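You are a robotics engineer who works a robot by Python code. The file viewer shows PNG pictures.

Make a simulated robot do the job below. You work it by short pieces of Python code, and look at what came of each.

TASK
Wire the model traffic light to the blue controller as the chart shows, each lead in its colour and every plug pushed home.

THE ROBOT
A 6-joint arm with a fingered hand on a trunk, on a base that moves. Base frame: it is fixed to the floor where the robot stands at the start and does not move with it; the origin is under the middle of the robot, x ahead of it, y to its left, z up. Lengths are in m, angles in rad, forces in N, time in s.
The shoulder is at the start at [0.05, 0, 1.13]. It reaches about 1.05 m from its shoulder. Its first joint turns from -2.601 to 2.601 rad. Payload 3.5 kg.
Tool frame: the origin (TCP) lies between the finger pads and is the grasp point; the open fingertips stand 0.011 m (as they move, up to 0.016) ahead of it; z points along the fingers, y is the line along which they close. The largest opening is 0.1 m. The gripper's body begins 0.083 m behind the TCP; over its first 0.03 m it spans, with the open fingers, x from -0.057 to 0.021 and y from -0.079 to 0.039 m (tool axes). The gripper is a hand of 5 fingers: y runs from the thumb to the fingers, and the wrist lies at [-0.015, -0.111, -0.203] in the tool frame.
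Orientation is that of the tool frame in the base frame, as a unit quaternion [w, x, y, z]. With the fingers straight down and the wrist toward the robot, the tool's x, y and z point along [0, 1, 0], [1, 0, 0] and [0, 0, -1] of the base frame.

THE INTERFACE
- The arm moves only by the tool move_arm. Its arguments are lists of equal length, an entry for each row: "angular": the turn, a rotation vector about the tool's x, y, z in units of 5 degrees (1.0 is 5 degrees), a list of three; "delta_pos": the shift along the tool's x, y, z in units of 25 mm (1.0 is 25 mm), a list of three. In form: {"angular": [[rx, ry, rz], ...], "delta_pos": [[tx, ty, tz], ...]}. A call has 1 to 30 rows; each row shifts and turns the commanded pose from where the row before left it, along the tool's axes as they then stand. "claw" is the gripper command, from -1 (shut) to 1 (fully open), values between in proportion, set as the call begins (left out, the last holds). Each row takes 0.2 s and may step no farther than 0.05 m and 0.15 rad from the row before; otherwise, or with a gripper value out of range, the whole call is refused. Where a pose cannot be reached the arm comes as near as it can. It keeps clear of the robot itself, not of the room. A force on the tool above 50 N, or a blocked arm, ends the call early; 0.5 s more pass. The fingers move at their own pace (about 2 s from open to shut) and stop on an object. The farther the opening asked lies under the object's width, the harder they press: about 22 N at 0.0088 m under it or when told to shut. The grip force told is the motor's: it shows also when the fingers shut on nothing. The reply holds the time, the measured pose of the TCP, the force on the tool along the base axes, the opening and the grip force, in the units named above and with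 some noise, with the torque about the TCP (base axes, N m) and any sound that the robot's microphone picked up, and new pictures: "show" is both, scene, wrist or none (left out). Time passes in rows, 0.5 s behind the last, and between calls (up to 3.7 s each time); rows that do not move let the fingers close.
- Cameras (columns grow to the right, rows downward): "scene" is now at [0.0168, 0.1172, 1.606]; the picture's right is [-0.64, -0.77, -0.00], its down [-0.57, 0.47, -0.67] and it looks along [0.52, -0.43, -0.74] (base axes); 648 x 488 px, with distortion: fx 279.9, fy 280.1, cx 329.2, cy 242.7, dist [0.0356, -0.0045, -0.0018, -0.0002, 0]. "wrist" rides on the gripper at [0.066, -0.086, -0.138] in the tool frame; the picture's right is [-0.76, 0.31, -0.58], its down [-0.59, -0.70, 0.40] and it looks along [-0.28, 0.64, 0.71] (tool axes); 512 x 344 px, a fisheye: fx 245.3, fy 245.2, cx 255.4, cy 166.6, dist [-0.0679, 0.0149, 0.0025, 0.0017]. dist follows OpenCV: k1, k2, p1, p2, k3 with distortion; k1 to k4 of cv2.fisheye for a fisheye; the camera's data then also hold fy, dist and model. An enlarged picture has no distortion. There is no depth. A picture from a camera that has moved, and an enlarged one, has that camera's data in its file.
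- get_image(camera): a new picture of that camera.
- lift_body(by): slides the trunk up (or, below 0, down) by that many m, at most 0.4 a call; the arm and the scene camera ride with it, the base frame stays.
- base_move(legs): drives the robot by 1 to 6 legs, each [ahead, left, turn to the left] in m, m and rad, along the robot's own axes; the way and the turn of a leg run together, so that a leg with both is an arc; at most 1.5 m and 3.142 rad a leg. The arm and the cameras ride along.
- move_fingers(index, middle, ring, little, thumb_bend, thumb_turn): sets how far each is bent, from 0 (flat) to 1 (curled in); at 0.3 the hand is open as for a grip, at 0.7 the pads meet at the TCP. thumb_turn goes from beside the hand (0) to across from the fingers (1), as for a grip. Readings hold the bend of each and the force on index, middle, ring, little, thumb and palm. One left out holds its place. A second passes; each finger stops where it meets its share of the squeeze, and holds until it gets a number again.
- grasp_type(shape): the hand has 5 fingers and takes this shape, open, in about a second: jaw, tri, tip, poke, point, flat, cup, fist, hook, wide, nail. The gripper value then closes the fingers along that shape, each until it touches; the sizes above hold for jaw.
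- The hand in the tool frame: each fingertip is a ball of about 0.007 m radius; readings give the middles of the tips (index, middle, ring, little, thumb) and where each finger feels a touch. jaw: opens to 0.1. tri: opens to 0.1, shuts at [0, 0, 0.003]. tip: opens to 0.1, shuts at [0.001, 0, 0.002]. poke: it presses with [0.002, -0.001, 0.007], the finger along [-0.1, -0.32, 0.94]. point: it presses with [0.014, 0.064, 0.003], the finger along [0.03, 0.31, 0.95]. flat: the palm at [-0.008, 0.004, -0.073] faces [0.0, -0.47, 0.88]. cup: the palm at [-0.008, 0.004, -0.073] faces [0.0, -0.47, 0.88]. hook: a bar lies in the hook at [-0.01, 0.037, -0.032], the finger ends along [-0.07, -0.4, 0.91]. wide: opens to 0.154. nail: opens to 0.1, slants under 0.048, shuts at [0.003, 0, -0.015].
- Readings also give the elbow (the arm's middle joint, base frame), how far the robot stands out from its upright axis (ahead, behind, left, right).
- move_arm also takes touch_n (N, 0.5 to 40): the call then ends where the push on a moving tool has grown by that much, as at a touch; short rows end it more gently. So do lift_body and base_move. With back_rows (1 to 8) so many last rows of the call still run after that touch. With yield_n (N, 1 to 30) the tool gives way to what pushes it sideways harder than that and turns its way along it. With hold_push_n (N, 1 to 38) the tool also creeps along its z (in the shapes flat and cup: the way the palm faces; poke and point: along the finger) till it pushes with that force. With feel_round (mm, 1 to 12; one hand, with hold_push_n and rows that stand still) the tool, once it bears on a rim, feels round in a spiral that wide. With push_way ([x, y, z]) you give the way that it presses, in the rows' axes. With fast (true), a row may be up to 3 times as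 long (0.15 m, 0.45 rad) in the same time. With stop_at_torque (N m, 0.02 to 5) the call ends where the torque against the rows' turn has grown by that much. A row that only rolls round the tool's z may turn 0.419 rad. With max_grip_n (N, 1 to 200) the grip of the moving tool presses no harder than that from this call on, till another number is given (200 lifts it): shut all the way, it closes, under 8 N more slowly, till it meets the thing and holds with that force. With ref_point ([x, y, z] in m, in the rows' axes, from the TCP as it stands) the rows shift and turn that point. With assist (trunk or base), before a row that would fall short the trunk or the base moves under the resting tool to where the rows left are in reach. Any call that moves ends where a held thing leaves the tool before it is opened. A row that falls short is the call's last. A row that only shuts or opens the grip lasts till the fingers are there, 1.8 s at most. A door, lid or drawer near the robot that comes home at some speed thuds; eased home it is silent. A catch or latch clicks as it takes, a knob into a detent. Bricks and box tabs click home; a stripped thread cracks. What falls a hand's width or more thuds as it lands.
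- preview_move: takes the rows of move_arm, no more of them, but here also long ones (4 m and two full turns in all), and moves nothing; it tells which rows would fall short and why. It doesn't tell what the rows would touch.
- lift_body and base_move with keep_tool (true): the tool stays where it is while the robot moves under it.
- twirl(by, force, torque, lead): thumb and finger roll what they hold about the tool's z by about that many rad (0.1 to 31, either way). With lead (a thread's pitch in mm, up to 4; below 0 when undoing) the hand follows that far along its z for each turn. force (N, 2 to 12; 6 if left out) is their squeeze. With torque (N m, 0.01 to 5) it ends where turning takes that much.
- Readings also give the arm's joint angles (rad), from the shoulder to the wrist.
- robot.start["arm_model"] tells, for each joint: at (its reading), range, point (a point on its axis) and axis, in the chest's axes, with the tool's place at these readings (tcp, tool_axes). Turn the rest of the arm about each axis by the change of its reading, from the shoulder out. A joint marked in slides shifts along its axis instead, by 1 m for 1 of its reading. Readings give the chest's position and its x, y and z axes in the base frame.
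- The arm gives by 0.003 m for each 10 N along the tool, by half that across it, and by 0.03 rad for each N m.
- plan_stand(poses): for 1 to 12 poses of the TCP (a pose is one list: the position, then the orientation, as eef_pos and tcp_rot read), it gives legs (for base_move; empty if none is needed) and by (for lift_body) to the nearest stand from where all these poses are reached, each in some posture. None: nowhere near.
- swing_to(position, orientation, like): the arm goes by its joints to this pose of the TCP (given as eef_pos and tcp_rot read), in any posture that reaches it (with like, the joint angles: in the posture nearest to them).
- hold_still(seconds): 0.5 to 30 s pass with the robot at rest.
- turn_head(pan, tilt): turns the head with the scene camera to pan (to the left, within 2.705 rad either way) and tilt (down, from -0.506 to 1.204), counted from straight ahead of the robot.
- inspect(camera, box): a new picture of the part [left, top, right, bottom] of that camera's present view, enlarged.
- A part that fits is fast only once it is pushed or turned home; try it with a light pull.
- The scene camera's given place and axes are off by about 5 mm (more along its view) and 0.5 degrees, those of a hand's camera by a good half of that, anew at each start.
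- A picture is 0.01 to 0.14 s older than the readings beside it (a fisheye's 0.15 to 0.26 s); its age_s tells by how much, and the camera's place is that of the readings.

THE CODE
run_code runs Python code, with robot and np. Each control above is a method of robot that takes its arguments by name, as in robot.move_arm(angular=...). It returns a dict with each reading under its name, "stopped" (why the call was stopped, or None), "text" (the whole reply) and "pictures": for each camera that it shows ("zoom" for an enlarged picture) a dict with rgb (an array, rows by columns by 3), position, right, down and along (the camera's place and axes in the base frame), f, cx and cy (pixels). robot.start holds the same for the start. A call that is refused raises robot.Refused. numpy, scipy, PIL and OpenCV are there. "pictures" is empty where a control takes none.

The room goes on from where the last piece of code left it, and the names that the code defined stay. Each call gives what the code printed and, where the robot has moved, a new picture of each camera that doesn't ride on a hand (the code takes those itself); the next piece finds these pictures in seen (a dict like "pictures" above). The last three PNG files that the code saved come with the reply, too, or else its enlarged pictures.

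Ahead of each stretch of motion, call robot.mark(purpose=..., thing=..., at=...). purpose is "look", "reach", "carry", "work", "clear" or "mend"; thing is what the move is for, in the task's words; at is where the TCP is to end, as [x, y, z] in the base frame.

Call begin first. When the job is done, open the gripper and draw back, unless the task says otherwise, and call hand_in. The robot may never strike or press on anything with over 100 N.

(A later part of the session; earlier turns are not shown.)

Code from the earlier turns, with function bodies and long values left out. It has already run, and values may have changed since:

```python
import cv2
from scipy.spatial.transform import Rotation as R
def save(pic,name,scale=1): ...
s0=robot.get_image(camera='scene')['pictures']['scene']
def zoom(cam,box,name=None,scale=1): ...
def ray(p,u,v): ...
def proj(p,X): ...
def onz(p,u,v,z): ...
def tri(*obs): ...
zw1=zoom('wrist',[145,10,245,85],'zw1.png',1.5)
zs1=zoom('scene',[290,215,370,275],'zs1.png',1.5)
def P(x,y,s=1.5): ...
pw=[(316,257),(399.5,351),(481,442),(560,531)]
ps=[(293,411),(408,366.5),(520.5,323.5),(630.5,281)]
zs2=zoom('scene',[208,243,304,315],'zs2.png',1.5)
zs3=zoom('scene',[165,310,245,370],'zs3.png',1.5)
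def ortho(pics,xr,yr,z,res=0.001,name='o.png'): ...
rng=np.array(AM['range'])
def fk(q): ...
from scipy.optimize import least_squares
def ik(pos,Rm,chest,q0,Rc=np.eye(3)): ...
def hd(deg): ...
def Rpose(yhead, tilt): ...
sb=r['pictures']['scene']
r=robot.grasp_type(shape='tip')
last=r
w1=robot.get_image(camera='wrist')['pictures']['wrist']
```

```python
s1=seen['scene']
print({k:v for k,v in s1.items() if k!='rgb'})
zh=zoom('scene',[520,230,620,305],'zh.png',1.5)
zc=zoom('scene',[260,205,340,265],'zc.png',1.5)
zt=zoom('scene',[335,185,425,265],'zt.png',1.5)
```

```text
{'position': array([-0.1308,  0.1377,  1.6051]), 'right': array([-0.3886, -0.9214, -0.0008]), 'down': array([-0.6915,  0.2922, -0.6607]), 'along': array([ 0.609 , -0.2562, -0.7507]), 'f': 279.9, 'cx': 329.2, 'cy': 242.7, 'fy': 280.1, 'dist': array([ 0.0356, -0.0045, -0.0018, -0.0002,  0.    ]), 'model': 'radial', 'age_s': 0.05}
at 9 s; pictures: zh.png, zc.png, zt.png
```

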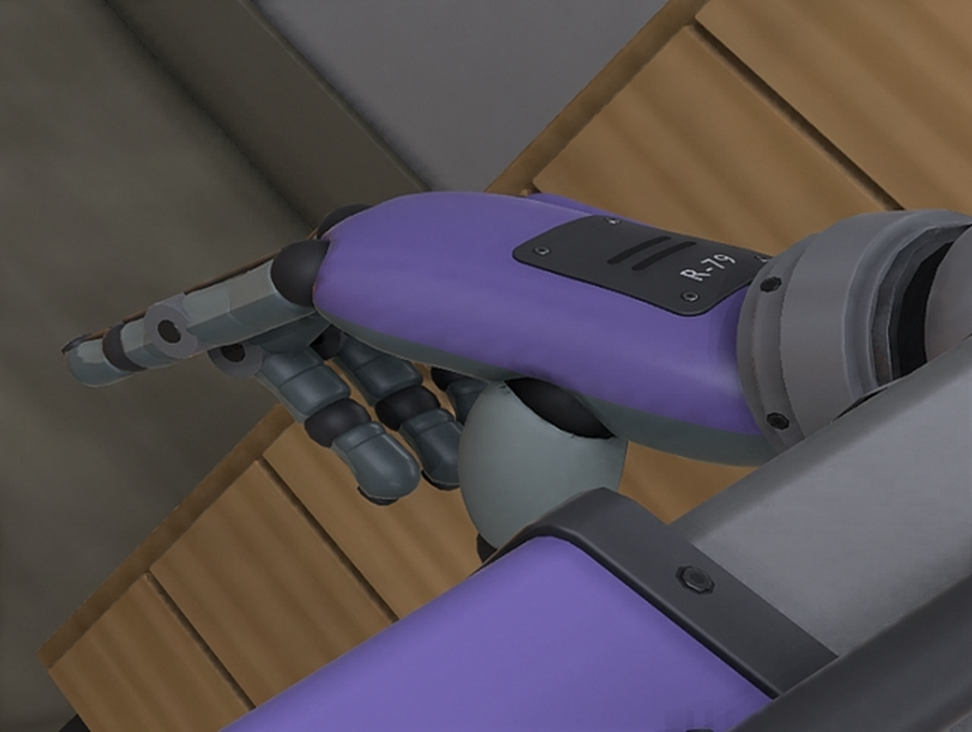

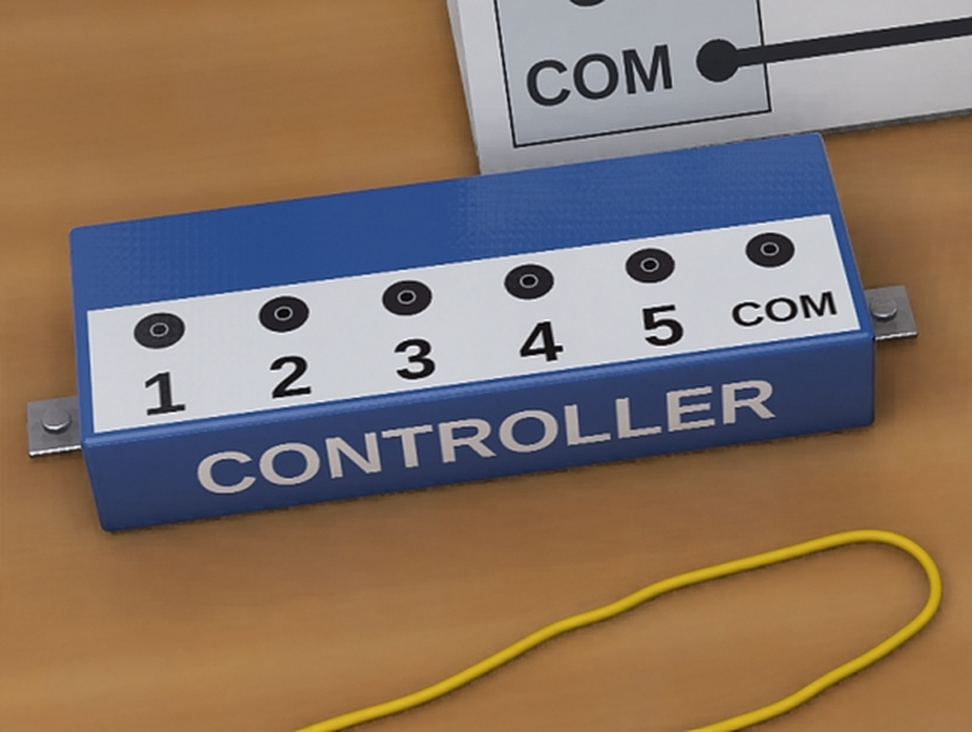

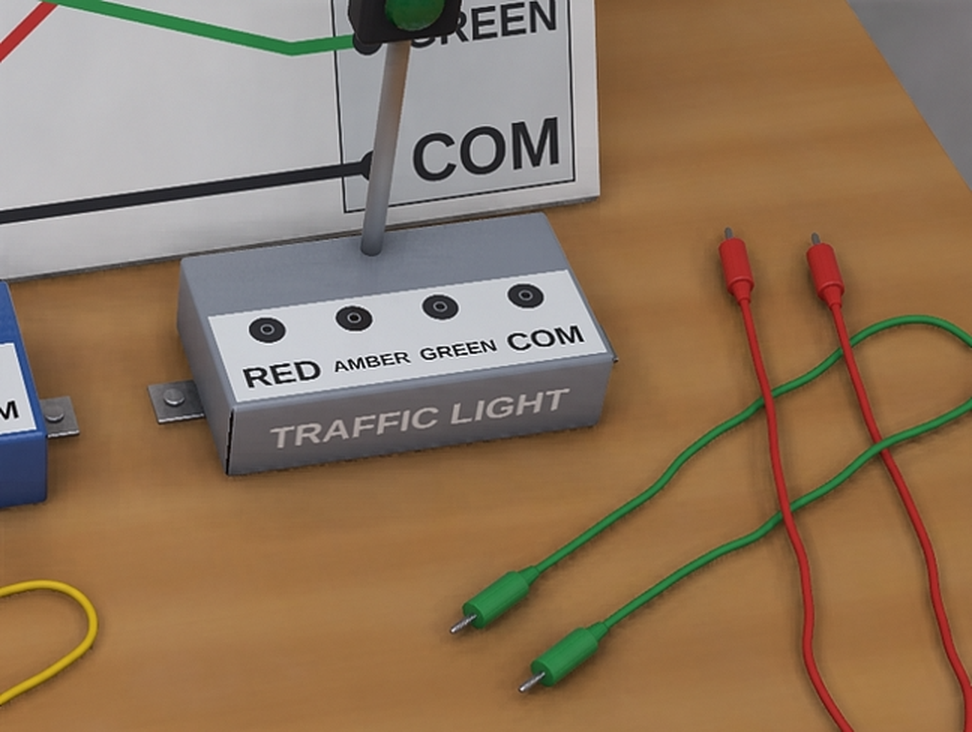

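```python
def quat2R(q): return R.from_quat([q[1],q[2],q[3],q[0]]).as_matrix()
Rt=quat2R(last['tcp_rot']);pt=np.array(last['eef_pos'])
def on_toolx(p,u,v,x,Rt,pt):
    o,d=ray(p,u,v);o=Rt.T@(o-pt);d=Rt.T@d
    return o+d*(x-o[0])/d[0]
for n,(u,v),x in [('idx tip',(92,362),0.0009),('idx DIP',(120,347),0.003),('idx PIP',(172,322),0.006),('idx MCP',(300,272),0.012),('mid tip',(388,470),-0.0087),('mid DIP',(337,421),-0.009),('mid PIP',(238,343),-0.0095),('ring tip',(448,457),-0.0239),('ring DIP',(405,408),-0.025)]:
    print(n,on_toolx(zh,*P(u,v),x,Rt,pt))
print('hand cam in tool',Rt.T@(w1['position']-pt),Rt.T@w1['right'],Rt.T@w1['down'],Rt.T@w1['along'])
def find_disc(p,uv,rad):
    g=cv2.cvtColor(p['rgb'],cv2.COLOR_RGB2GRAY).astype(np.float32)
    u,v=uv
    from scipy.ndimage import map_coordinates
    for it in range(3):
        pts=[]
        for a in np.linspace(0,2*np.pi,48,endpoint=False):
            rs=np.arange(0,rad*1.7,0.25)
            pr=map_coordinates(g,[v+rs*np.sin(a),u+rs*np.cos(a)],order=1)
            lo=np.percentile(pr[:len(rs)//3],30);hi=np.percentile(pr,92)
            if hi-lo<70: continue
            th=(lo+hi)/2
            ii=np.where((pr[:-1]<th)&(pr[1:]>=th)&(rs[:-1]>rad*0.3))[0]
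            if len(ii)==0: continue
            i=ii[0];rr=rs[i]+0.25*(th-pr[i])/(pr[i+1]-pr[i])
            pts.append((u+rr*np.cos(a),v+rr*np.sin(a)))
        pts=np.array(pts,np.float32)
        if len(pts)<12: return None
        for k in range(3):
            (cu,cv_),(a1,a2),ang=cv2.fitEllipse(pts)
            c,s_=np.cos(np.radians(ang)),np.sin(np.radians(ang))
            q=(pts-[cu,cv_])@np.array([[c,-s_],[s_,c]])
            e=np.abs(np.hypot(q[:,0]/(a1/2),q[:,1]/(a2/2))-1)
            keep=e<=max(0.03,np.percentile(e,75));
            if keep.sum()<10: break
            pts=pts[keep]
        u,v=cu,cv_
    return u,v,a1,a2,float(e.mean())
names=['C1','C2','C3','C4','C5','CC','TR','TA','TG','TC']
OBS=[]  # (cam, pic-geometry, name, u, v)
def geo(p): return {k:v for k,v in p.items() if k!='rgb'}
def addobs(cam,p,d,rad,s=1.5,auto=True):
    for n,q in d.items():
        q=P(*q,s) 
        f=find_disc(p,q,rad) if auto else None
        if f is not None and np.hypot(f[0]-q[0],f[1]-q[1])<rad*0.5: 
            print(n,np.round(q,1),np.round(f,2));q=f[:2]
        else: print(n,'manual',f)
        OBS.append((cam,geo(p),n,q[0],q[1]))
addobs('scene',zs1,dict(zip(names[6:],ps)),17)
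addobs('wrist',zw1,dict(zip(names[6:],pw)),15)
addobs('scene',zs2,dict(zip(names[:6],[(165.5,407),(284,360.5),(400,316.5),(513,273),(623,231),(730,189.5)])),16)
addobs('scene',zc,dict(zip(names[:6],[(159,330),(283,313),(407,297),(529,281),(650,265),(770,249)])),16)
addobs('scene',zt,dict(zip(names[6:],[(267,329),(354,318),(440,307),(526,295)])),12)
zw2=zoom('wrist',[185,0,255,55],'zw2.png',1.5)
for n,(u,v) in zip(names[:6],[(159,330),(283,313),(407,297),(529,281),(650,265),(770,249)]): print(n,onz(zc,*P(u,v),0.8))
```

```text
idx tip [0.0009 0.0477 0.0004]
idx DIP [ 0.003   0.0442 -0.012 ]
idx PIP [ 0.006   0.0379 -0.0327]
idx MCP [ 0.012  0.022 -0.076]
mid tip [-0.0087 -0.0183 -0.0301]
mid DIP [-0.009  -0.0023 -0.0309]
mid PIP [-0.0095  0.0272 -0.0283]
ring tip [-0.0239 -0.0221 -0.0324]
ring DIP [-0.025  -0.0072 -0.0344]
hand cam in tool [ 0.0659 -0.0874 -0.1381] [-0.7574  0.3074 -0.576 ] [-0.5885 -0.7037  0.3982] [-0.2829  0.6406  0.7139]
TR [195.2 273.8] [194.94 274.23  26.04  34.82   0.  ]
TA [271.8 244.2] [271.67 244.69  25.52  34.21   0.  ]
TG [346.8 215.5] [346.89 215.8   24.9   33.49   0.  ]
TC [420.2 187.2] [420.06 187.55  24.25  33.39   0.  ]
TR [210.5 171.2] [209.94 172.12  16.69  37.16   0.  ]
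TA [266.2 233.8] [265.48 234.11  16.82  35.71   0.  ]
TG [320.5 294.5] [319.88 294.83  16.88  33.68   0.  ]
TC [373.2 353.8] [372.98 354.09  17.    32.74   0.  ]
C1 [110.2 271.2] [109.93 271.22  24.98  35.07   0.  ]
C2 [189.2 240.2] [189.22 240.77  24.67  33.52   0.  ]
C3 [266.5 210.8] [266.42 211.14  24.33  32.62   0.  ]
C4 [341.8 181.8] [341.6  182.24  24.    31.87   0.  ]
C5 [415.2 153.8] [414.94 154.07  23.64  31.2    0.  ]
CC [486.5 126.2] [486.48 126.57  23.27  30.54   0.  ]
C1 [105.8 219.8] [105.68 220.07  23.51  33.95   0.  ]
C2 [188.5 208.5] [188.8  209.05  23.54  33.2    0.  ]
C3 [271.2 197.8] [270.93 198.21  23.27  32.99   0.  ]
C4 [352.5 187.2] [352.33 187.49  23.15  32.66   0.  ]
C5 [433.2 176.5] [432.96 176.77  23.05  32.6    0.  ]
CC [513.2 165.8] [512.92 166.22  22.97  32.31   0.  ]
TR [177.8 219.2] [177.69 219.66  16.75  24.29   0.01]
TA [235.8 211.8] [235.57 211.97  16.46  24.27   0.01]
TG [293.2 204.5] [293.1  204.37  16.31  23.95   0.01]
TC [350.5 196.5] [350.12 196.88  16.02  23.74   0.01]
C1 [0.6604 0.0456 0.8   ]
C2 [0.652  0.0061 0.8   ]
C3 [ 0.6432 -0.0335  0.8   ]
C4 [ 0.6345 -0.0729  0.8   ]
C5 [ 0.6259 -0.1123  0.8   ]
CC [ 0.6173 -0.1517  0.8   ]
at 9 s; pictures: zw2.png
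```

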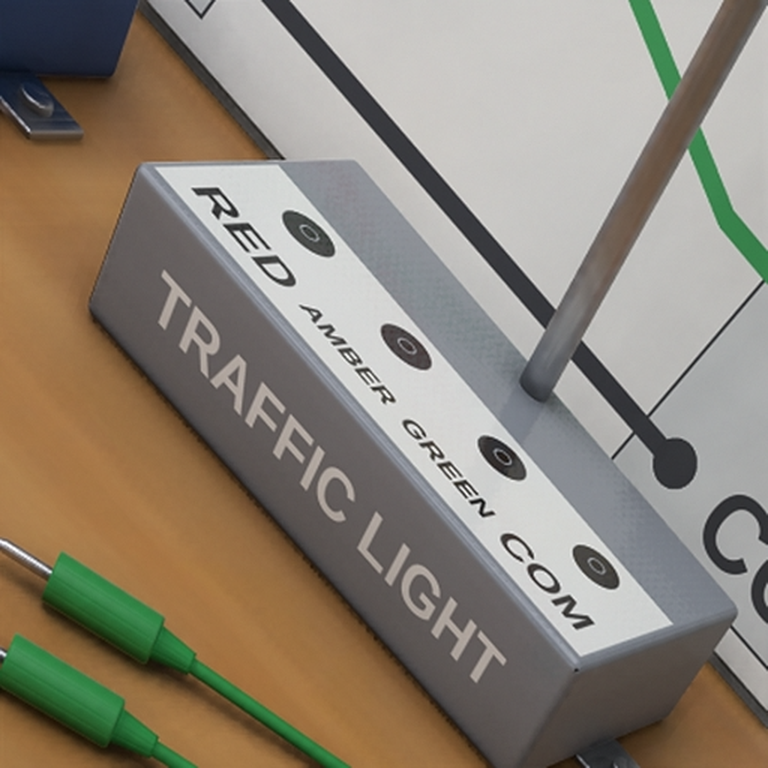

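```python
addobs('wrist',zw2,dict(zip(names[6:],[(309,233),(406,346),(502,457),(597,566)])),17)
for o in OBS[:14]: o[1]['old']=True
from scipy.interpolate import CubicSpline, PchipInterpolator
from scipy.spatial.transform import Slerp, RotationSpline
def pose(r=None):
    r=r or last
    return np.array(r['eef_pos'],float),quat2R(r['tcp_rot'])
def plan(wps,vmax=0.04,wmax=0.125,start=None,ease=True):
    p0,R0=start or pose()
    Ps=[p0]+[np.array(w[0],float) for w in wps];Rs=[R0]+[w[1] for w in wps]
    seg=[max(np.linalg.norm(Ps[i+1]-Ps[i])/vmax,np.linalg.norm(R.from_matrix(Rs[i].T@Rs[i+1]).as_rotvec())/wmax,0.3) for i in range(len(wps))]
    t=np.r_[0,np.cumsum(seg)]
    ps_=PchipInterpolator(t,np.array(Ps)) if len(wps)>1 else (lambda s: Ps[0]+np.outer(np.atleast_1d(s)/t[-1],Ps[1]-Ps[0]))
    sl=Slerp(t,R.from_matrix(np.array(Rs)))
    s=np.linspace(0,t[-1],400);pp=ps_(s);rr=sl(np.clip(s,0,t[-1]))
    c=np.r_[0,np.cumsum(np.maximum(np.maximum(np.linalg.norm(np.diff(pp,axis=0),axis=1)/vmax,(rr[:-1].inv()*rr[1:]).magnitude()/wmax),1e-6))]
    L=c[-1]
    if ease and L>2.5:
        n=int(np.ceil(L+1.6));wt=np.ones(n);wt[0]=0.5;wt[-1]=0.3;wt[-2]=0.65
    else:
        n=max(1,int(np.ceil(L-1e-6)));wt=np.ones(n)
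    cs=np.cumsum(wt)/wt.sum()*L
    ss=np.clip(np.interp(cs,c,s),0,t[-1])
    return [(p0,R0)]+list(zip(ps_(ss),sl(ss).as_matrix()))
def rows(path):
    A=[];D=[]
    for (p0,R0),(p1,R1) in zip(path[:-1],path[1:]):
        D.append((R0.T@(p1-p0)/0.025).tolist());A.append((R.from_matrix(R0.T@R1).as_rotvec()/np.radians(5)).tolist())
    return A,D
def check(path,verbose=True):
    q=np.array(last['joint angles']);ch=np.array(last['chest position']);Rc=np.array(last['chest axes']).T;Q=[]
    for p,Rm in path:
        q=ik(p,Rm,ch,q,Rc);Q.append(q)
    Q=np.array(Q)
    if verbose:
        print('rows',len(path)-1,'min',Q.min(0).round(2),'max',Q.max(0).round(2),'maxstep',np.abs(np.diff(Q,axis=0)).max(0).round(2))
    ok=all((Q[:,i].min()>=rng[i,0]+0.003 and Q[:,i].max()<=rng[i,1]-0.003) for i in (0,1,3,4,5,6))
    return ok,Q
def brief(r):
    p,Rm=pose(r)
    print('t',r['t'],'stop',r['stopped'],'pos',p,'F',r['wrist_force'],'T',r['ft_torque'],'w',r['gripper_width'],'gf',r['gripper_force'],'ff',r['finger forces'],'tips',r['fingertips'][0],r['fingertips'][4],'q',r['joint angles'])
    ks=set(robot.start.keys())
    ex={k:v for k,v in r.items() if k not in ks and k not in('pictures','text')}
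    if ex: print('  extra',ex)
def run(path,pad=0,**kw):
    global last
    A,D=rows(path);A+= [[0,0,0]]*pad;D+=[[0,0,0]]*pad
    for i in range(0,len(A),30):
        r=robot.move_arm(angular=A[i:i+30],delta_pos=D[i:i+30],**kw);last=r
        if r['stopped']: break
    brief(r);return r
def claw(w): return float(np.clip(w/0.05-1,-1,1))
TILT=35
Ry1=Rpose(1.5,TILT)
path=plan([([0.36,-0.36,0.95],Rpose(0,12)),([0.50,-0.03,0.90],Rpose(1,28)),([0.518,0.135,0.83],Ry1)],vmax=0.045)
ok,Q=check(path);print(ok)
A,D=rows(path)
print(robot.preview_move(angular=A,delta_pos=D)['text'])
```

```text
TR [205.8 155.2] [205.26 155.5   16.94  43.63   0.  ]
TA [270.5 230.5] [270.28 230.88  17.06  41.98   0.  ]
TG [334.5 304.5] [334.11 304.93  17.09  39.5    0.  ]
TC [397.8 377.2] [396.9  377.66  17.17  39.26   0.  ]
rows 23 min [-0.01  1.3   0.    0.04  0.62 -1.6  -1.47] max [ 1.51  1.65  0.    0.08  0.78 -0.73 -0.25] maxstep [0.07 0.04 0.   0.01 0.03 0.07 0.07]
True
every row is in reach
fingertips at the last pose, as now bent (base frame): [[0.574, 0.139, 0.83], [0.509, 0.111, 0.849], [0.504, 0.096, 0.844], [0.507, 0.083, 0.844], [0.461, 0.136, 0.827]]
at 9 s; pictures: scene
```

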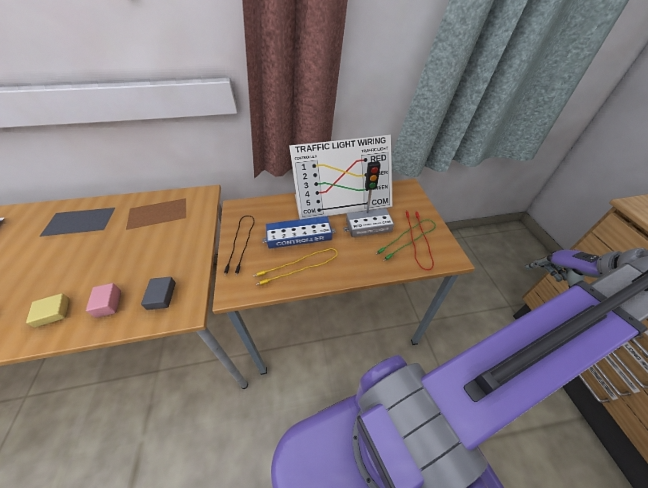

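```python
robot.mark(purpose='reach',thing='yellow lead, first plug',at=[0.519,0.142,0.762])
path=plan([([0.36,-0.36,0.95],Rpose(0,12)),([0.50,-0.03,0.90],Rpose(1,28)),([0.519,0.135,0.815],Ry1)],vmax=0.045)
r=run(path,claw=claw(0.026))
print(r['text'])
def wpic():
    return robot.get_image(camera='wrist')['pictures']['wrist']
def zoom_at(cam,base,X,half,name=None,scale=1.5):
    uv=proj(base,X)[0];h,w_=base['rgb'].shape[:2]
    hx,hy=(half,half) if cam=='wrist' else (half*4/3,half)
    u=np.clip(uv[0],hx,w_-hx);v=np.clip(uv[1],hy,h-hy)
    return zoom(cam,[round(u-hx),round(v-hy),round(u+hx),round(v+hy)],name,scale)
w2=wpic();save(w2,'w2.png',2)
s2=robot.get_image(camera='scene')['pictures']['scene']
za=zoom_at('wrist',w2,[0.51,0.14,0.785],70,'za.png')
zb=zoom_at('scene',s2,[0.51,0.13,0.79],36,'zb.png')
```

```text
t 14.4 stop None pos [0.5205 0.1355 0.8144] F [-0.8, -0.1, -0.8] T [0.02, -0.02, 0.0] w 0.0234 gf 0.1 ff [0.0, 0.0, 0.1, 0.0, 0.0, 0.0] tips [-0.0013, 0.0193, 0.004] [-0.0001, -0.0207, 0.0028] q [-0.007, 1.279, 0.0, 0.065, 0.796, -0.714, -0.279]
  extra {"joints allow a turn about the tool's z of": [2.793, -2.618]}
t: 14.4
eef_pos: [0.5205, 0.1355, 0.8144]
tcp_rot: [-0.214, 0.665, 0.684, 0.208]
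wrist_force: [-0.8, -0.1, -0.8]
ft_torque: [0.02, -0.02, 0.0]
gripper_width: 0.0234
gripper_force: 0.1
shape: tip
bend: [0.57, 0.91, 0.94, 0.96, 0.61, 1.0]
finger forces: [0.0, 0.0, 0.1, 0.0, 0.0, 0.0]
fingertips: [[-0.0013, 0.0193, 0.004], [-0.0088, -0.0117, -0.0336], [-0.0226, -0.0168, -0.0409], [-0.0329, -0.0166, -0.0499], [-0.0001, -0.0207, 0.0028]]
joint angles: [-0.007, 1.279, 0.0, 0.065, 0.796, -0.714, -0.279]
elbow: [0.3152, 0.0038, 1.0068]
joints allow a turn about the tool's z of: [2.793, -2.618]
trunk travel left (down, up): [-0.625, 0.085]
robot x, y, heading: [-0.1578, 0.0013, 0.003]
stands out: [0.722, 0.331, 0.31, 0.31]
chest position: [-0.1591, 0.0021, 1.1293]
chest axes: [[1.0, 0.0001, -0.0007], [-0.0001, 1.0, -0.0007], [0.0007, 0.0007, 1.0]]
head pan, tilt: [-0.4, 0.85]
at 14 s; pictures: scene, w2.png, za.png, zb.png
```

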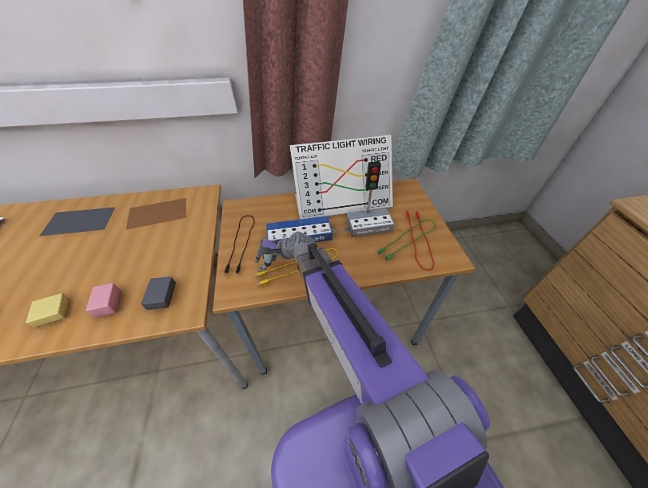

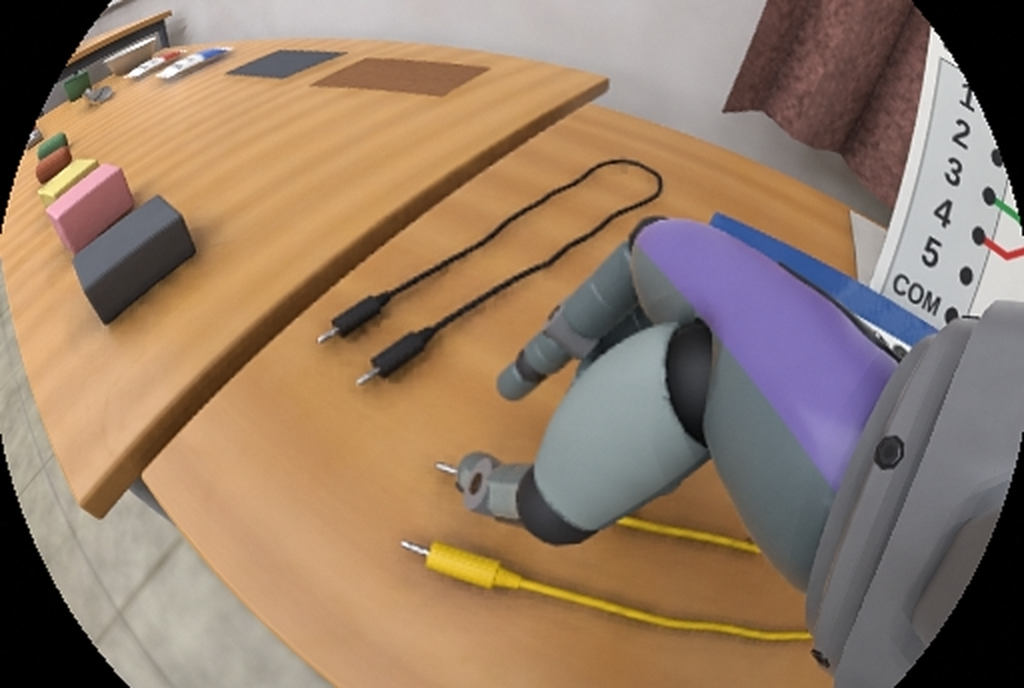

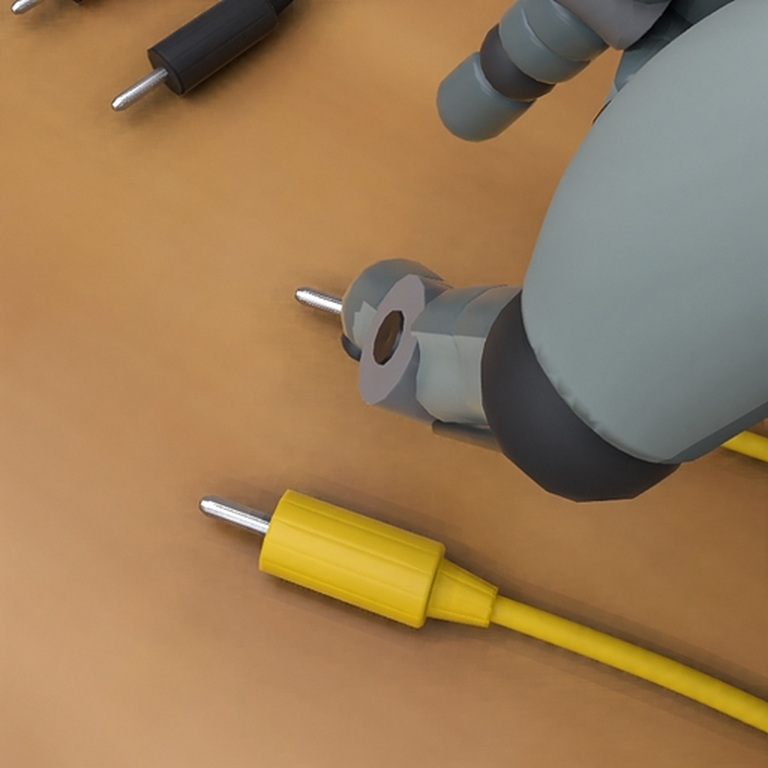

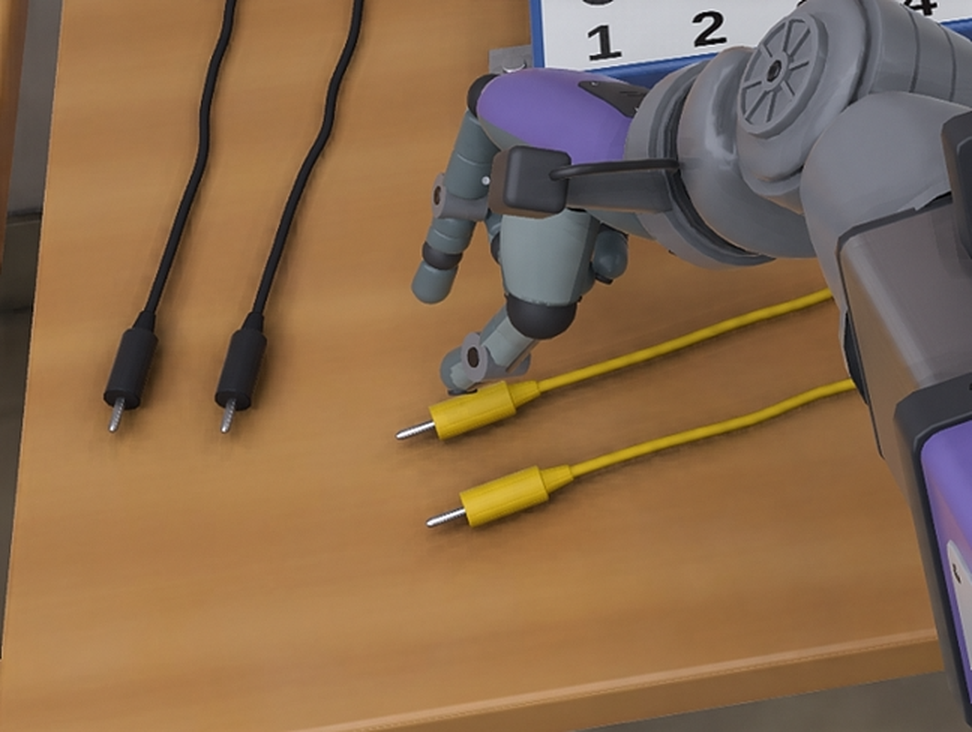

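```python
KN={}
def tipw(r,i):
    p,Rm=pose(r);return p+Rm@np.array(r['fingertips'][i])
def addm(cam,p,d,old=False,sig=1.0):
    for n,q in d.items():
        g=geo(p);g['sig']=sig
        if old:g['old']=True
        OBS.append((cam,g,n,*P(*q)))
addm('wrist',za,{'k2':(118,104),'y1':(303,295),'y2':(207,504),'k1':(19,7)})
addm('scene',zb,{'k1':(113,428),'k2':(226,429),'y1':(401,436),'y2':(431,523)})
addm('scene',zs3,{'k1':(137,508),'k2':(310,462),'y1':(576,400),'y2':(652,523)},old=True)
KN['i2']=tipw(last,0);KN['t2']=tipw(last,4)
addm('wrist',za,{'i2':(473,104)},sig=3);addm('scene',zb,{'i2':(431,285),'t2':(459,370)},sig=2.5)
KN['i1']=pt+Rt@np.array([0.0009,0.0544,0.0]);KN['m1']=pt+Rt@np.array([-0.0087,-0.0106,-0.0304])
addm('scene',zh,{'i1':(92,362),'m1':(388,470)},sig=4)
CAL={'scene':np.zeros(6),'wrist':np.zeros(6),'old':np.zeros(3)}
def corr(g,cam,cal=None):
    cal=cal or CAL
    e=cal[cam];B=np.stack([g['right'],g['down'],g['along']],1)
    u_,_,vt_=np.linalg.svd(B);B=u_@vt_
    pos=np.array(g['position'])+B@e[:3];B=B@R.from_rotvec(e[3:]).as_matrix()
    if g.get('old'):
        o=cal['old'];M=R.from_rotvec([0,0,o[2]]).as_matrix();pos=M@pos+[o[0],o[1],0];B=M@B
    h=dict(g);h.update(position=pos,right=B[:,0],down=B[:,1],along=B[:,2]);return h
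LM={}
def sockets(v):
    d={}
    for i,n in enumerate(names[:6]): d[n]=np.r_[v[0:2],v[6]]+hd(v[2]*57.29578)*v[7]*(i-2.5)
    for i,n in enumerate(names[6:]): d[n]=np.r_[v[3:5],v[6]]+hd(v[5]*57.29578)*v[7]*(i-1.5)
    return d
SV=np.array([0.645,-0.05,np.radians(-102.3),0.582,-0.34,np.radians(-102.3),0.8,0.04])
def bundle(verbose=True):
    global SV
    free=sorted({o[2] for o in OBS if o[2] not in names and o[2] not in KN})
    for n in free:
        if n not in LM: LM[n]=tri(*[(corr(o[1],o[0]),o[3],o[4]) for o in OBS if o[2]==n])[0]
    keys=[]
    for o in OBS:
        k=(o[0],)+tuple(np.round(o[1]['position'],5))
        if k not in keys: keys.append(k)
    ki=[keys.index((o[0],)+tuple(np.round(o[1]['position'],5))) for o in OBS]
    nf=3*len(free)
    x0=np.r_[CAL['scene'],CAL['wrist'],CAL['old'],SV,np.array([LM[n] for n in free]).ravel(),np.zeros(6*len(keys))]
    def f(x,ret=False):
        cal={'scene':x[:6],'wrist':x[6:12],'old':x[12:15]}
        L=sockets(x[15:23]);L.update(KN);L.update({n:x[23+3*i:26+3*i] for i,n in enumerate(free)})
        E=x[23+nf:].reshape(-1,6);res=[];cache={}
        for o,k in zip(OBS,ki):
            if k not in cache:
                c2=dict(cal);c2[o[0]]=cal[o[0]]+E[k];cache[k]=corr(o[1],o[0],c2)
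            g=cache[k];X=L[o[2]]-g['position'];zc_=X@g['along']
            res.append([(o[1]['f']*(X@g['right'])/zc_+o[1]['cx']-o[3])/o[1].get('sig',0.5),(o[1]['f']*(X@g['down'])/zc_+o[1]['cy']-o[4])/o[1].get('sig',0.5)])
        res=np.array(res)
        if ret: return res,L,E
        return np.r_[res.ravel(),x[:6]/[.004,.004,.008,.007,.007,.007],x[6:12]/[.0025,.0025,.004,.004,.004,.004],x[12:15]/[.002,.002,.002],(x[22]-0.04)/0.0005,(E/[.0003,.0003,.0003,.0007,.0007,.0007]).ravel()]
    s=least_squares(f,x0,x_scale=0.001,method='lm');x=s.x
    CAL.update(scene=x[:6],wrist=x[6:12],old=x[12:15]);SV=x[15:23]
    res,L,E=f(x,True);LM.update({n:L[n] for n in L if n not in KN})
    if verbose:
        sd=np.sqrt(np.diag(np.linalg.inv(s.jac.T@s.jac)))
        print('cal',CAL,'\nsd',sd[:23],'\nSV',SV,np.degrees(SV[[2,5]]),'rms',res.std().round(2),'worst',[(OBS[i][0],OBS[i][2],res[i].round(1)) for i in np.argsort(-np.abs(res).max(1))[:4]])
        print('pose noise',np.abs(E).max(0))
    return L
L=bundle()
for n in L: print(n,L[n])
```

```text
cal {'scene': array([-0.0011,  0.0007,  0.0072,  0.0066,  0.0003, -0.0026]), 'wrist': array([ 0.0008,  0.0009, -0.0022, -0.0006, -0.0013,  0.0032]), 'old': array([-0.0001,  0.0003,  0.0004])} 
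sd [0.0027 0.0024 0.0012 0.0026 0.0025 0.0015 0.0009 0.001  0.0023 0.0031
 0.0024 0.0017 0.0008 0.0009 0.0012 0.002  0.0007 0.0025 0.0021 0.0012
 0.003  0.0024 0.0001] 
SV [ 0.6425 -0.0543 -1.781   0.5809 -0.3434 -1.7795  0.8037  0.0401] [-102.0421 -101.9591] rms 0.22 worst [('scene', 'i2', array([-0. ,  0.7])), ('wrist', 'i2', array([ 0.5, -0.1])), ('scene', 'TG', array([-0.5, -0. ])), ('scene', 'TA', array([0.5, 0.1]))]
pose noise [0.0002 0.0001 0.0001 0.0006 0.0005 0.0004]
C1 [0.6634 0.0437 0.8037]
C2 [0.6551 0.0045 0.8037]
C3 [ 0.6467 -0.0347  0.8037]
C4 [ 0.6383 -0.074   0.8037]
C5 [ 0.63   -0.1132  0.8037]
CC [ 0.6216 -0.1524  0.8037]
TR [ 0.5933 -0.2845  0.8037]
TA [ 0.585  -0.3237  0.8037]
TG [ 0.5767 -0.363   0.8037]
TC [ 0.5684 -0.4022  0.8037]
i2 [0.5398 0.1373 0.8104]
t2 [0.4998 0.1364 0.812 ]
i1 [ 0.0928 -0.5441  0.9746]
m1 [ 0.0278 -0.5537  1.0049]
k1 [0.5561 0.2552 0.7687]
k2 [0.5398 0.2184 0.7696]
y1 [0.5136 0.1618 0.7686]
y2 [0.4729 0.1605 0.7696]
at 14 s; pictures: none, as the robot has not moved
```

```python
zc_=corr(geo(za),'wrist')
pp=[onz(zc_,*P(*q),0.7692) for q in [(200,502),(207,504),(275,530),(434,585),(493,609)]]
print(pp,[np.linalg.norm(q-pp[0]).round(4) for q in pp],np.degrees(np.arctan2(*(pp[1]-pp[4])[[1,0]])))
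print('dia',np.linalg.norm(onz(zc_,*P(365,516),0.7692)-onz(zc_,*P(338,599),0.7692)))
zs_=corr(geo(zb),'scene')
for pts in ([(401,436),(436,424),(510,396),(539,386)],[(431,523),(466,510),(543,483),(571,472)]):
    pp=[onz(zs_,*P(*q),0.7692) for q in pts];print(pp,np.degrees(np.arctan2(*(pp[0]-pp[3])[[1,0]])))
GP=np.array([-0.0004,-0.0006,0.0032])
def grasp_tcp(center,Rm): return np.array(center)-Rm@GP
c=np.array([0.5143,0.1358,0.7690])
tgt=grasp_tcp(c,Ry1);print(tgt)
r=run(plan([(tgt+[0,0,0.007],Ry1)],vmax=0.015))
w3=wpic();s3=robot.get_image(camera='scene')['pictures']['scene']
za=zoom_at('wrist',w3,c,45,'za.png')
zb=zoom_at('scene',s3,c,30,'zb.png')
```

```text
[array([0.4728, 0.1619, 0.7692]), array([0.4729, 0.1607, 0.7692]), array([0.4732, 0.148 , 0.7692]), array([0.4745, 0.12  , 0.7692]), array([0.4744, 0.1097, 0.7692])] [np.float64(0.0), np.float64(0.0013), np.float64(0.0139), np.float64(0.042), np.float64(0.0522)] 91.68556315359537
dia 0.013130927066238522
[array([0.5131, 0.1617, 0.7692]), array([0.5135, 0.1492, 0.7692]), array([0.5153, 0.122 , 0.7692]), array([0.5156, 0.1114, 0.7692])] 92.81362435349095
[array([0.4732, 0.1603, 0.7692]), array([0.4738, 0.1479, 0.7692]), array([0.4745, 0.1205, 0.7692]), array([0.4752, 0.1104, 0.7692])] 92.28223945992369
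[0.5149 0.1343 0.7719]
t 15.4 stop None pos [0.5131 0.1338 0.7791] F [0.1, 0.4, -0.2] T [0.01, -0.01, 0.0] w 0.0234 gf 0.1 ff [0.1, 0.0, 0.0, 0.1, 0.1, 0.0] tips [-0.0013, 0.0193, 0.004] [-0.0001, -0.0207, 0.0028] q [-0.002, 1.211, 0.0, 0.07, 0.874, -0.672, -0.372]
  extra {"joints allow a turn about the tool's z of": [3.142, -2.793]}
at 15 s; pictures: scene, za.png, zb.png
```

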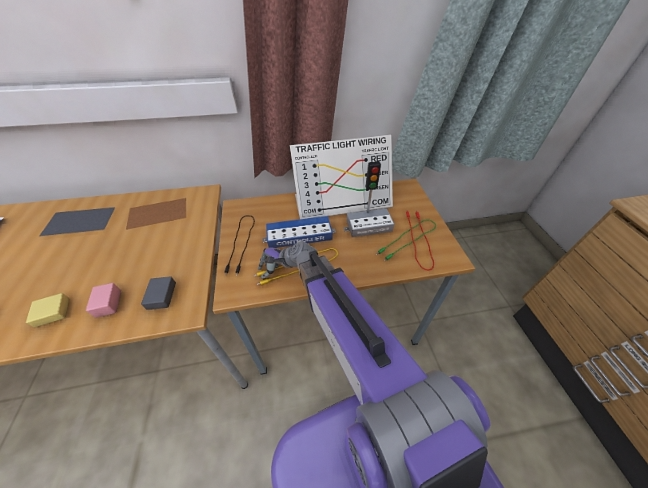

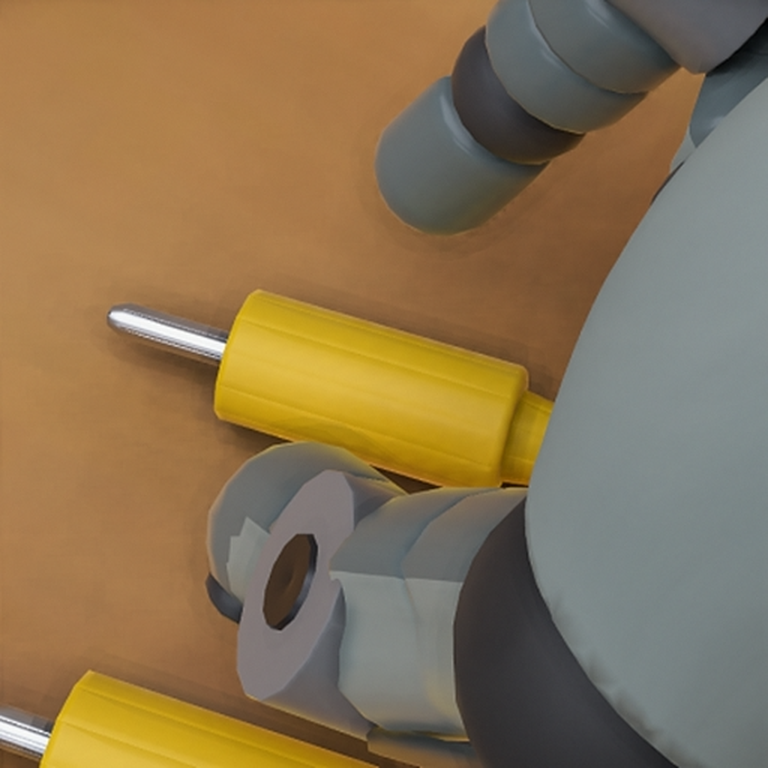

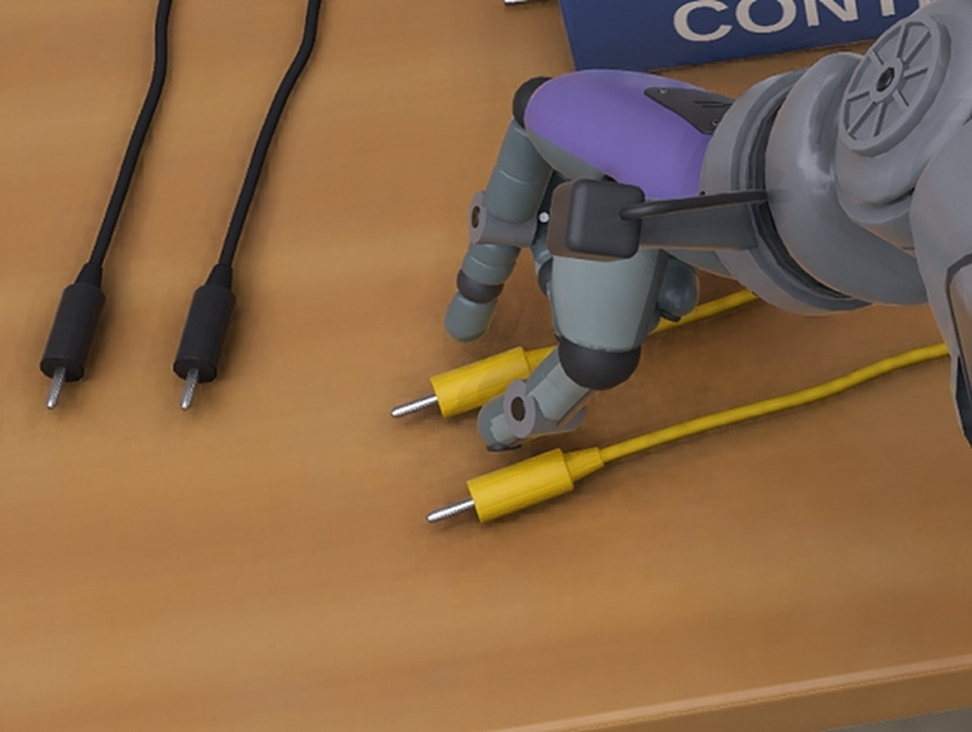

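```python
addm('wrist',za,{'y1':(120,318)},sig=1.5);addm('scene',zb,{'y1':(397,412),'k1':(52,404),'k2':(187,405),'y2':(432,518)})
KN['i3']=tipw(last,0);KN['t3']=tipw(last,4)
addm('wrist',za,{'i3':(441,170)},sig=4);addm('scene',zb,{'i3':(465,321),'t3':(501,424)},sig=2.5)
L=bundle();print(L['y1'],L['y2'])
p0,R0=pose()
path=[(p0,R0)]+[(p0+np.array([min(1,(i+1)/3)*0.0015,0.0002*min(1,(i+1)/3),-0.0012*(i+1)]),R0) for i in range(11)]
r=run(path,touch_n=2.0)
print(r['text'])
```

```text
cal {'scene': array([-0.0001,  0.0007,  0.0077,  0.0056, -0.0004, -0.0036]), 'wrist': array([ 0.0016, -0.0008, -0.0032, -0.0054, -0.0034,  0.002 ]), 'old': array([-0.0003, -0.    ,  0.0004])} 
sd [0.0027 0.0024 0.0012 0.0025 0.0025 0.0014 0.0007 0.0008 0.0022 0.0031
 0.0023 0.0017 0.0008 0.0009 0.0012 0.0019 0.0006 0.0025 0.0021 0.0011
 0.0029 0.0023 0.0001] 
SV [ 0.6418 -0.0543 -1.7798  0.5805 -0.3435 -1.7783  0.8023  0.0401] [-101.9753 -101.8918] rms 0.64 worst [('wrist', 'y1', array([ 0.8, -3.6])), ('wrist', 'i3', array([-0.2,  2.5])), ('wrist', 'y1', array([-0.7,  1.9])), ('scene', 'y1', array([0.6, 1.7]))]
pose noise [0.0003 0.0011 0.0003 0.0014 0.0006 0.0005]
[0.5123 0.1617 0.7672] [0.4718 0.1604 0.7685]
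t 17.5 stop stopped in row 8: the force on the tool changed by as much as was asked; the commanded pose now lies on the row's line, as far along as the tool got pos [0.5158 0.1362 0.7721] F [-0.2, 0.7, 0.1] T [-0.03, -0.01, -0.01] w 0.0256 gf 0.0 ff [0.1, 0.0, 0.0, 0.1, 0.0, 0.0] tips [-0.0013, 0.0193, 0.004] [-0.0004, -0.0214, 0.0019] q [-0.003, 1.203, 0.0, 0.073, 0.88, -0.665, -0.38]
  extra {"joints allow a turn about the tool's z of": [3.142, -2.793], 'stopped in row 8': "the force on the tool changed by as much as was asked; the commanded pose now lies on the row's line, as far along as the tool got"}
t: 17.5
eef_pos: [0.5158, 0.1362, 0.7721]
tcp_rot: [-0.217, 0.664, 0.684, 0.211]
wrist_force: [-0.2, 0.7, 0.1]
ft_torque: [-0.03, -0.01, -0.01]
gripper_width: 0.0256
gripper_force: 0.0
shape: tip
bend: [0.57, 0.91, 0.94, 0.96, 0.59, 1.0]
finger forces: [0.1, 0.0, 0.0, 0.1, 0.0, 0.0]
fingertips: [[-0.0013, 0.0193, 0.004], [-0.0088, -0.0117, -0.0336], [-0.0226, -0.0168, -0.0409], [-0.0329, -0.0166, -0.0499], [-0.0004, -0.0214, 0.0019]]
joint angles: [-0.003, 1.203, 0.0, 0.073, 0.88, -0.665, -0.38]
elbow: [0.3135, -0.0015, 0.9651]
joints allow a turn about the tool's z of: [3.142, -2.793]
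trunk travel left (down, up): [-0.625, 0.085]
robot x, y, heading: [-0.1578, 0.0013, 0.003]
stands out: [0.718, 0.331, 0.31, 0.31]
chest position: [-0.1591, 0.0021, 1.1293]
chest axes: [[1.0, 0.0001, -0.0007], [-0.0001, 1.0, -0.0007], [0.0007, 0.0007, 1.0]]
head pan, tilt: [-0.4, 0.85]
stopped in row 8: the force on the tool changed by as much as was asked; the commanded pose now lies on the row's line, as far along as the tool got
at 18 s; pictures: scene
```

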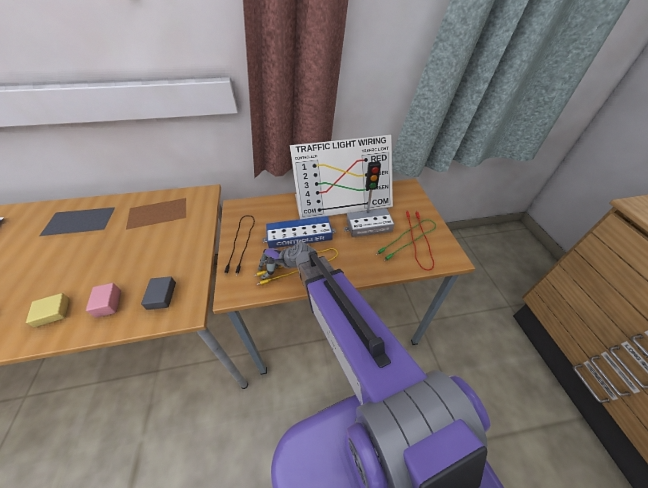

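```python
for i in range(len(OBS)-1,len(OBS)-9,-1):
    if OBS[i][2]=='y1': OBS[i]=(OBS[i][0],OBS[i][1],'y1b',*OBS[i][3:])
L=bundle();print(L['y1'],L['y1b'],L['y2'])
w3=wpic();s3=robot.get_image(camera='scene')['pictures']['scene']
za=zoom_at('wrist',w3,c,45,'za.png')
zb=zoom_at('scene',s3,c,22,'zb.png')
```

```text
cal {'scene': array([-0.0005,  0.0009,  0.0079,  0.0063, -0.    , -0.0028]), 'wrist': array([ 0.0012, -0.0001, -0.0017, -0.0031, -0.0021,  0.0022]), 'old': array([-0.0001,  0.0002,  0.0003])} 
sd [0.0027 0.0024 0.0012 0.0025 0.0025 0.0015 0.0007 0.0008 0.0022 0.0031
 0.0024 0.0017 0.0008 0.0009 0.0012 0.0019 0.0006 0.0025 0.0021 0.0011
 0.0029 0.0023 0.0001] 
SV [ 0.6427 -0.0547 -1.7807  0.5811 -0.3438 -1.7792  0.8024  0.0401] [-102.0261 -101.9378] rms 0.57 worst [('scene', 'y1b', array([3. , 2.8])), ('wrist', 'y1b', array([-0.5, -1.9])), ('wrist', 'i3', array([0.7, 1.3])), ('wrist', 'k1', array([-0.1,  1. ]))]
pose noise [0.0002 0.0006 0.0002 0.0007 0.0006 0.0005]
[0.5142 0.1617 0.7667] [0.509  0.1605 0.7712] [0.4732 0.1603 0.7678]
at 18 s; pictures: za.png, zb.png
```

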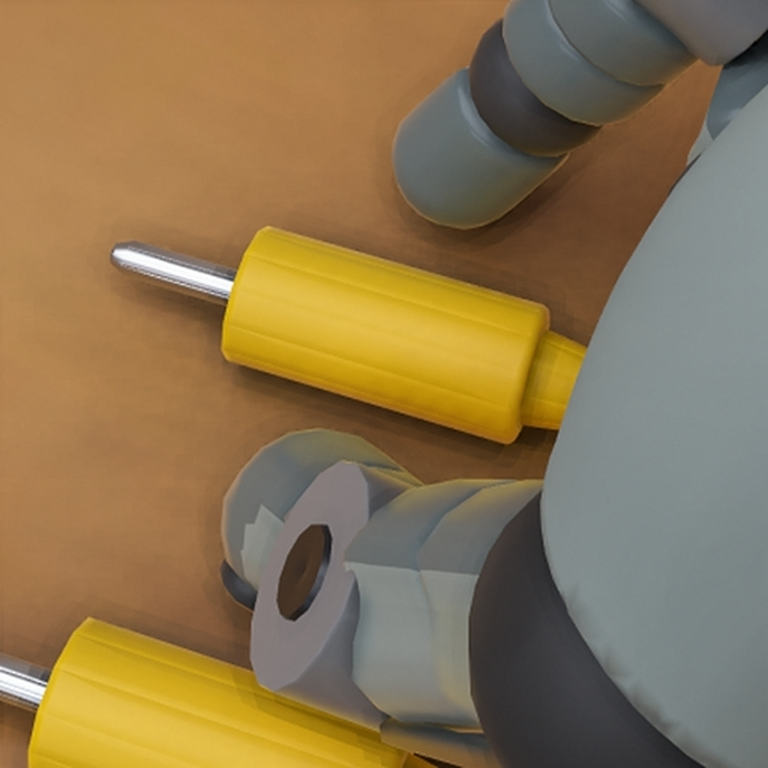

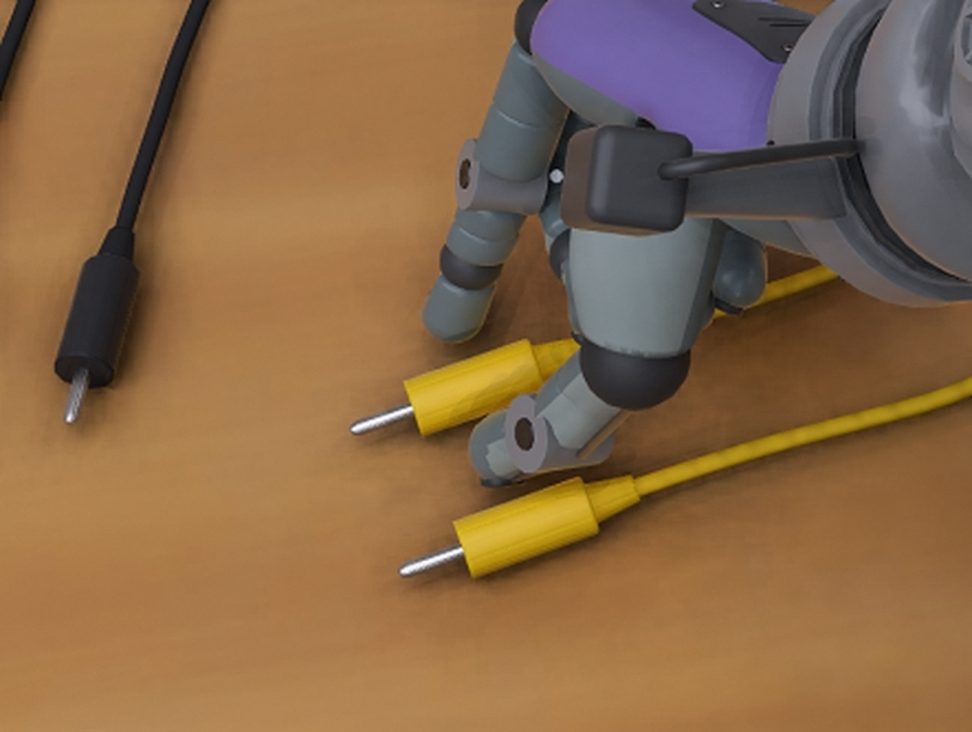

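```python
OBS[:]=[o for o in OBS if not (o[0]=='wrist' and o[2] in('y1b','i3'))]
OBS[:]=[(o[0],o[1],'y1' if o[2]=='y1b' else o[2],o[3],o[4]) for o in OBS];LM.pop('y1b',None)
addm('wrist',za,{'y1':(124,256)},sig=1.5);addm('scene',zb,{'y1':(357,428),'k2':(71,416),'y2':(406,570)})
st=robot.move_arm(angular=[[0,0,0]],delta_pos=[[0,0,0]]) if False else last
KN['i4']=tipw(last,0);KN['t4']=tipw(last,4)
addm('wrist',za,{'i4':(458,163)},sig=4);addm('scene',zb,{'i4':(453,313),'t4':(503,447)},sig=3)
L=bundle();print(L['y1'],L['y2'],L['k1'],L['k2'],KN['i4'],KN['t4'])
ga,gb=corr(geo(za),'wrist'),corr(geo(zb),'scene')
print('boot/rear',tri((ga,*P(535,372)),(gb,*P(537,364))))
print('front',tri((ga,*P(243,292)),(gb,*P(413,408))))
d_=np.dot(KN['i4']-ga['position'],ga['along']);print('index r',63/1.5/ga['f']*d_)
d_=np.dot(KN['t4']-ga['position'],ga['along']);print('thumb r',90/1.5/ga['f']*d_, proj(ga,[KN['i4'],KN['t4']])*1.5)
d_=np.dot(c-ga['position'],ga['along']);print('plug dia',141/1.5/ga['f']*d_)
print(zb['position'],za['position'],w3['position'],pose()[0]+pose()[1]@[0.066,-0.086,-0.138])
```

```text
cal {'scene': array([-0.0014,  0.0002,  0.0065,  0.0054, -0.0001, -0.0028]), 'wrist': array([-0.0005,  0.0015, -0.0022, -0.    , -0.0011,  0.004 ]), 'old': array([-0.    ,  0.0001,  0.0005])} 
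sd [0.0026 0.0024 0.0011 0.0025 0.0025 0.0014 0.0007 0.0008 0.0022 0.003
 0.0023 0.0016 0.0008 0.0009 0.0011 0.0019 0.0005 0.0025 0.002  0.0011
 0.0029 0.0022 0.0001] 
SV [ 0.6425 -0.0535 -1.7809  0.5808 -0.3427 -1.7798  0.803   0.0402] [-102.0384 -101.9777] rms 0.43 worst [('wrist', 'i2', array([ 2.2, -0.4])), ('wrist', 'i4', array([-1.3, -0.2])), ('scene', 't4', array([-1.1,  0.8])), ('scene', 'i4', array([-1.1,  1.1]))]
pose noise [0.0002 0.0002 0.0001 0.0005 0.0005 0.0003]
[0.5124 0.1629 0.77  ] [0.4721 0.1615 0.7701] [0.5555 0.2562 0.7689] [0.539  0.2194 0.7699] [0.5351 0.138  0.7681] [0.4944 0.1363 0.7703]
boot/rear (array([0.5154, 0.1228, 0.7683]), [0.00013272604558285387, 0.0001327260455827265])
front (array([0.5121, 0.1505, 0.7713]), [0.00022074399061032958, 0.00022074399061023162])
index r 0.006341232966165269
thumb r 0.007746014261626514 [[450.0296 164.4357]
 [313.5467 516.4574]]
plug dia 0.013134924852240281
[-0.129   0.1399  1.6048] [0.4294 0.1061 0.9247] [0.4294 0.1061 0.9247] [0.4305 0.108  0.9229]
at 18 s; pictures: none, as the robot has not moved
```

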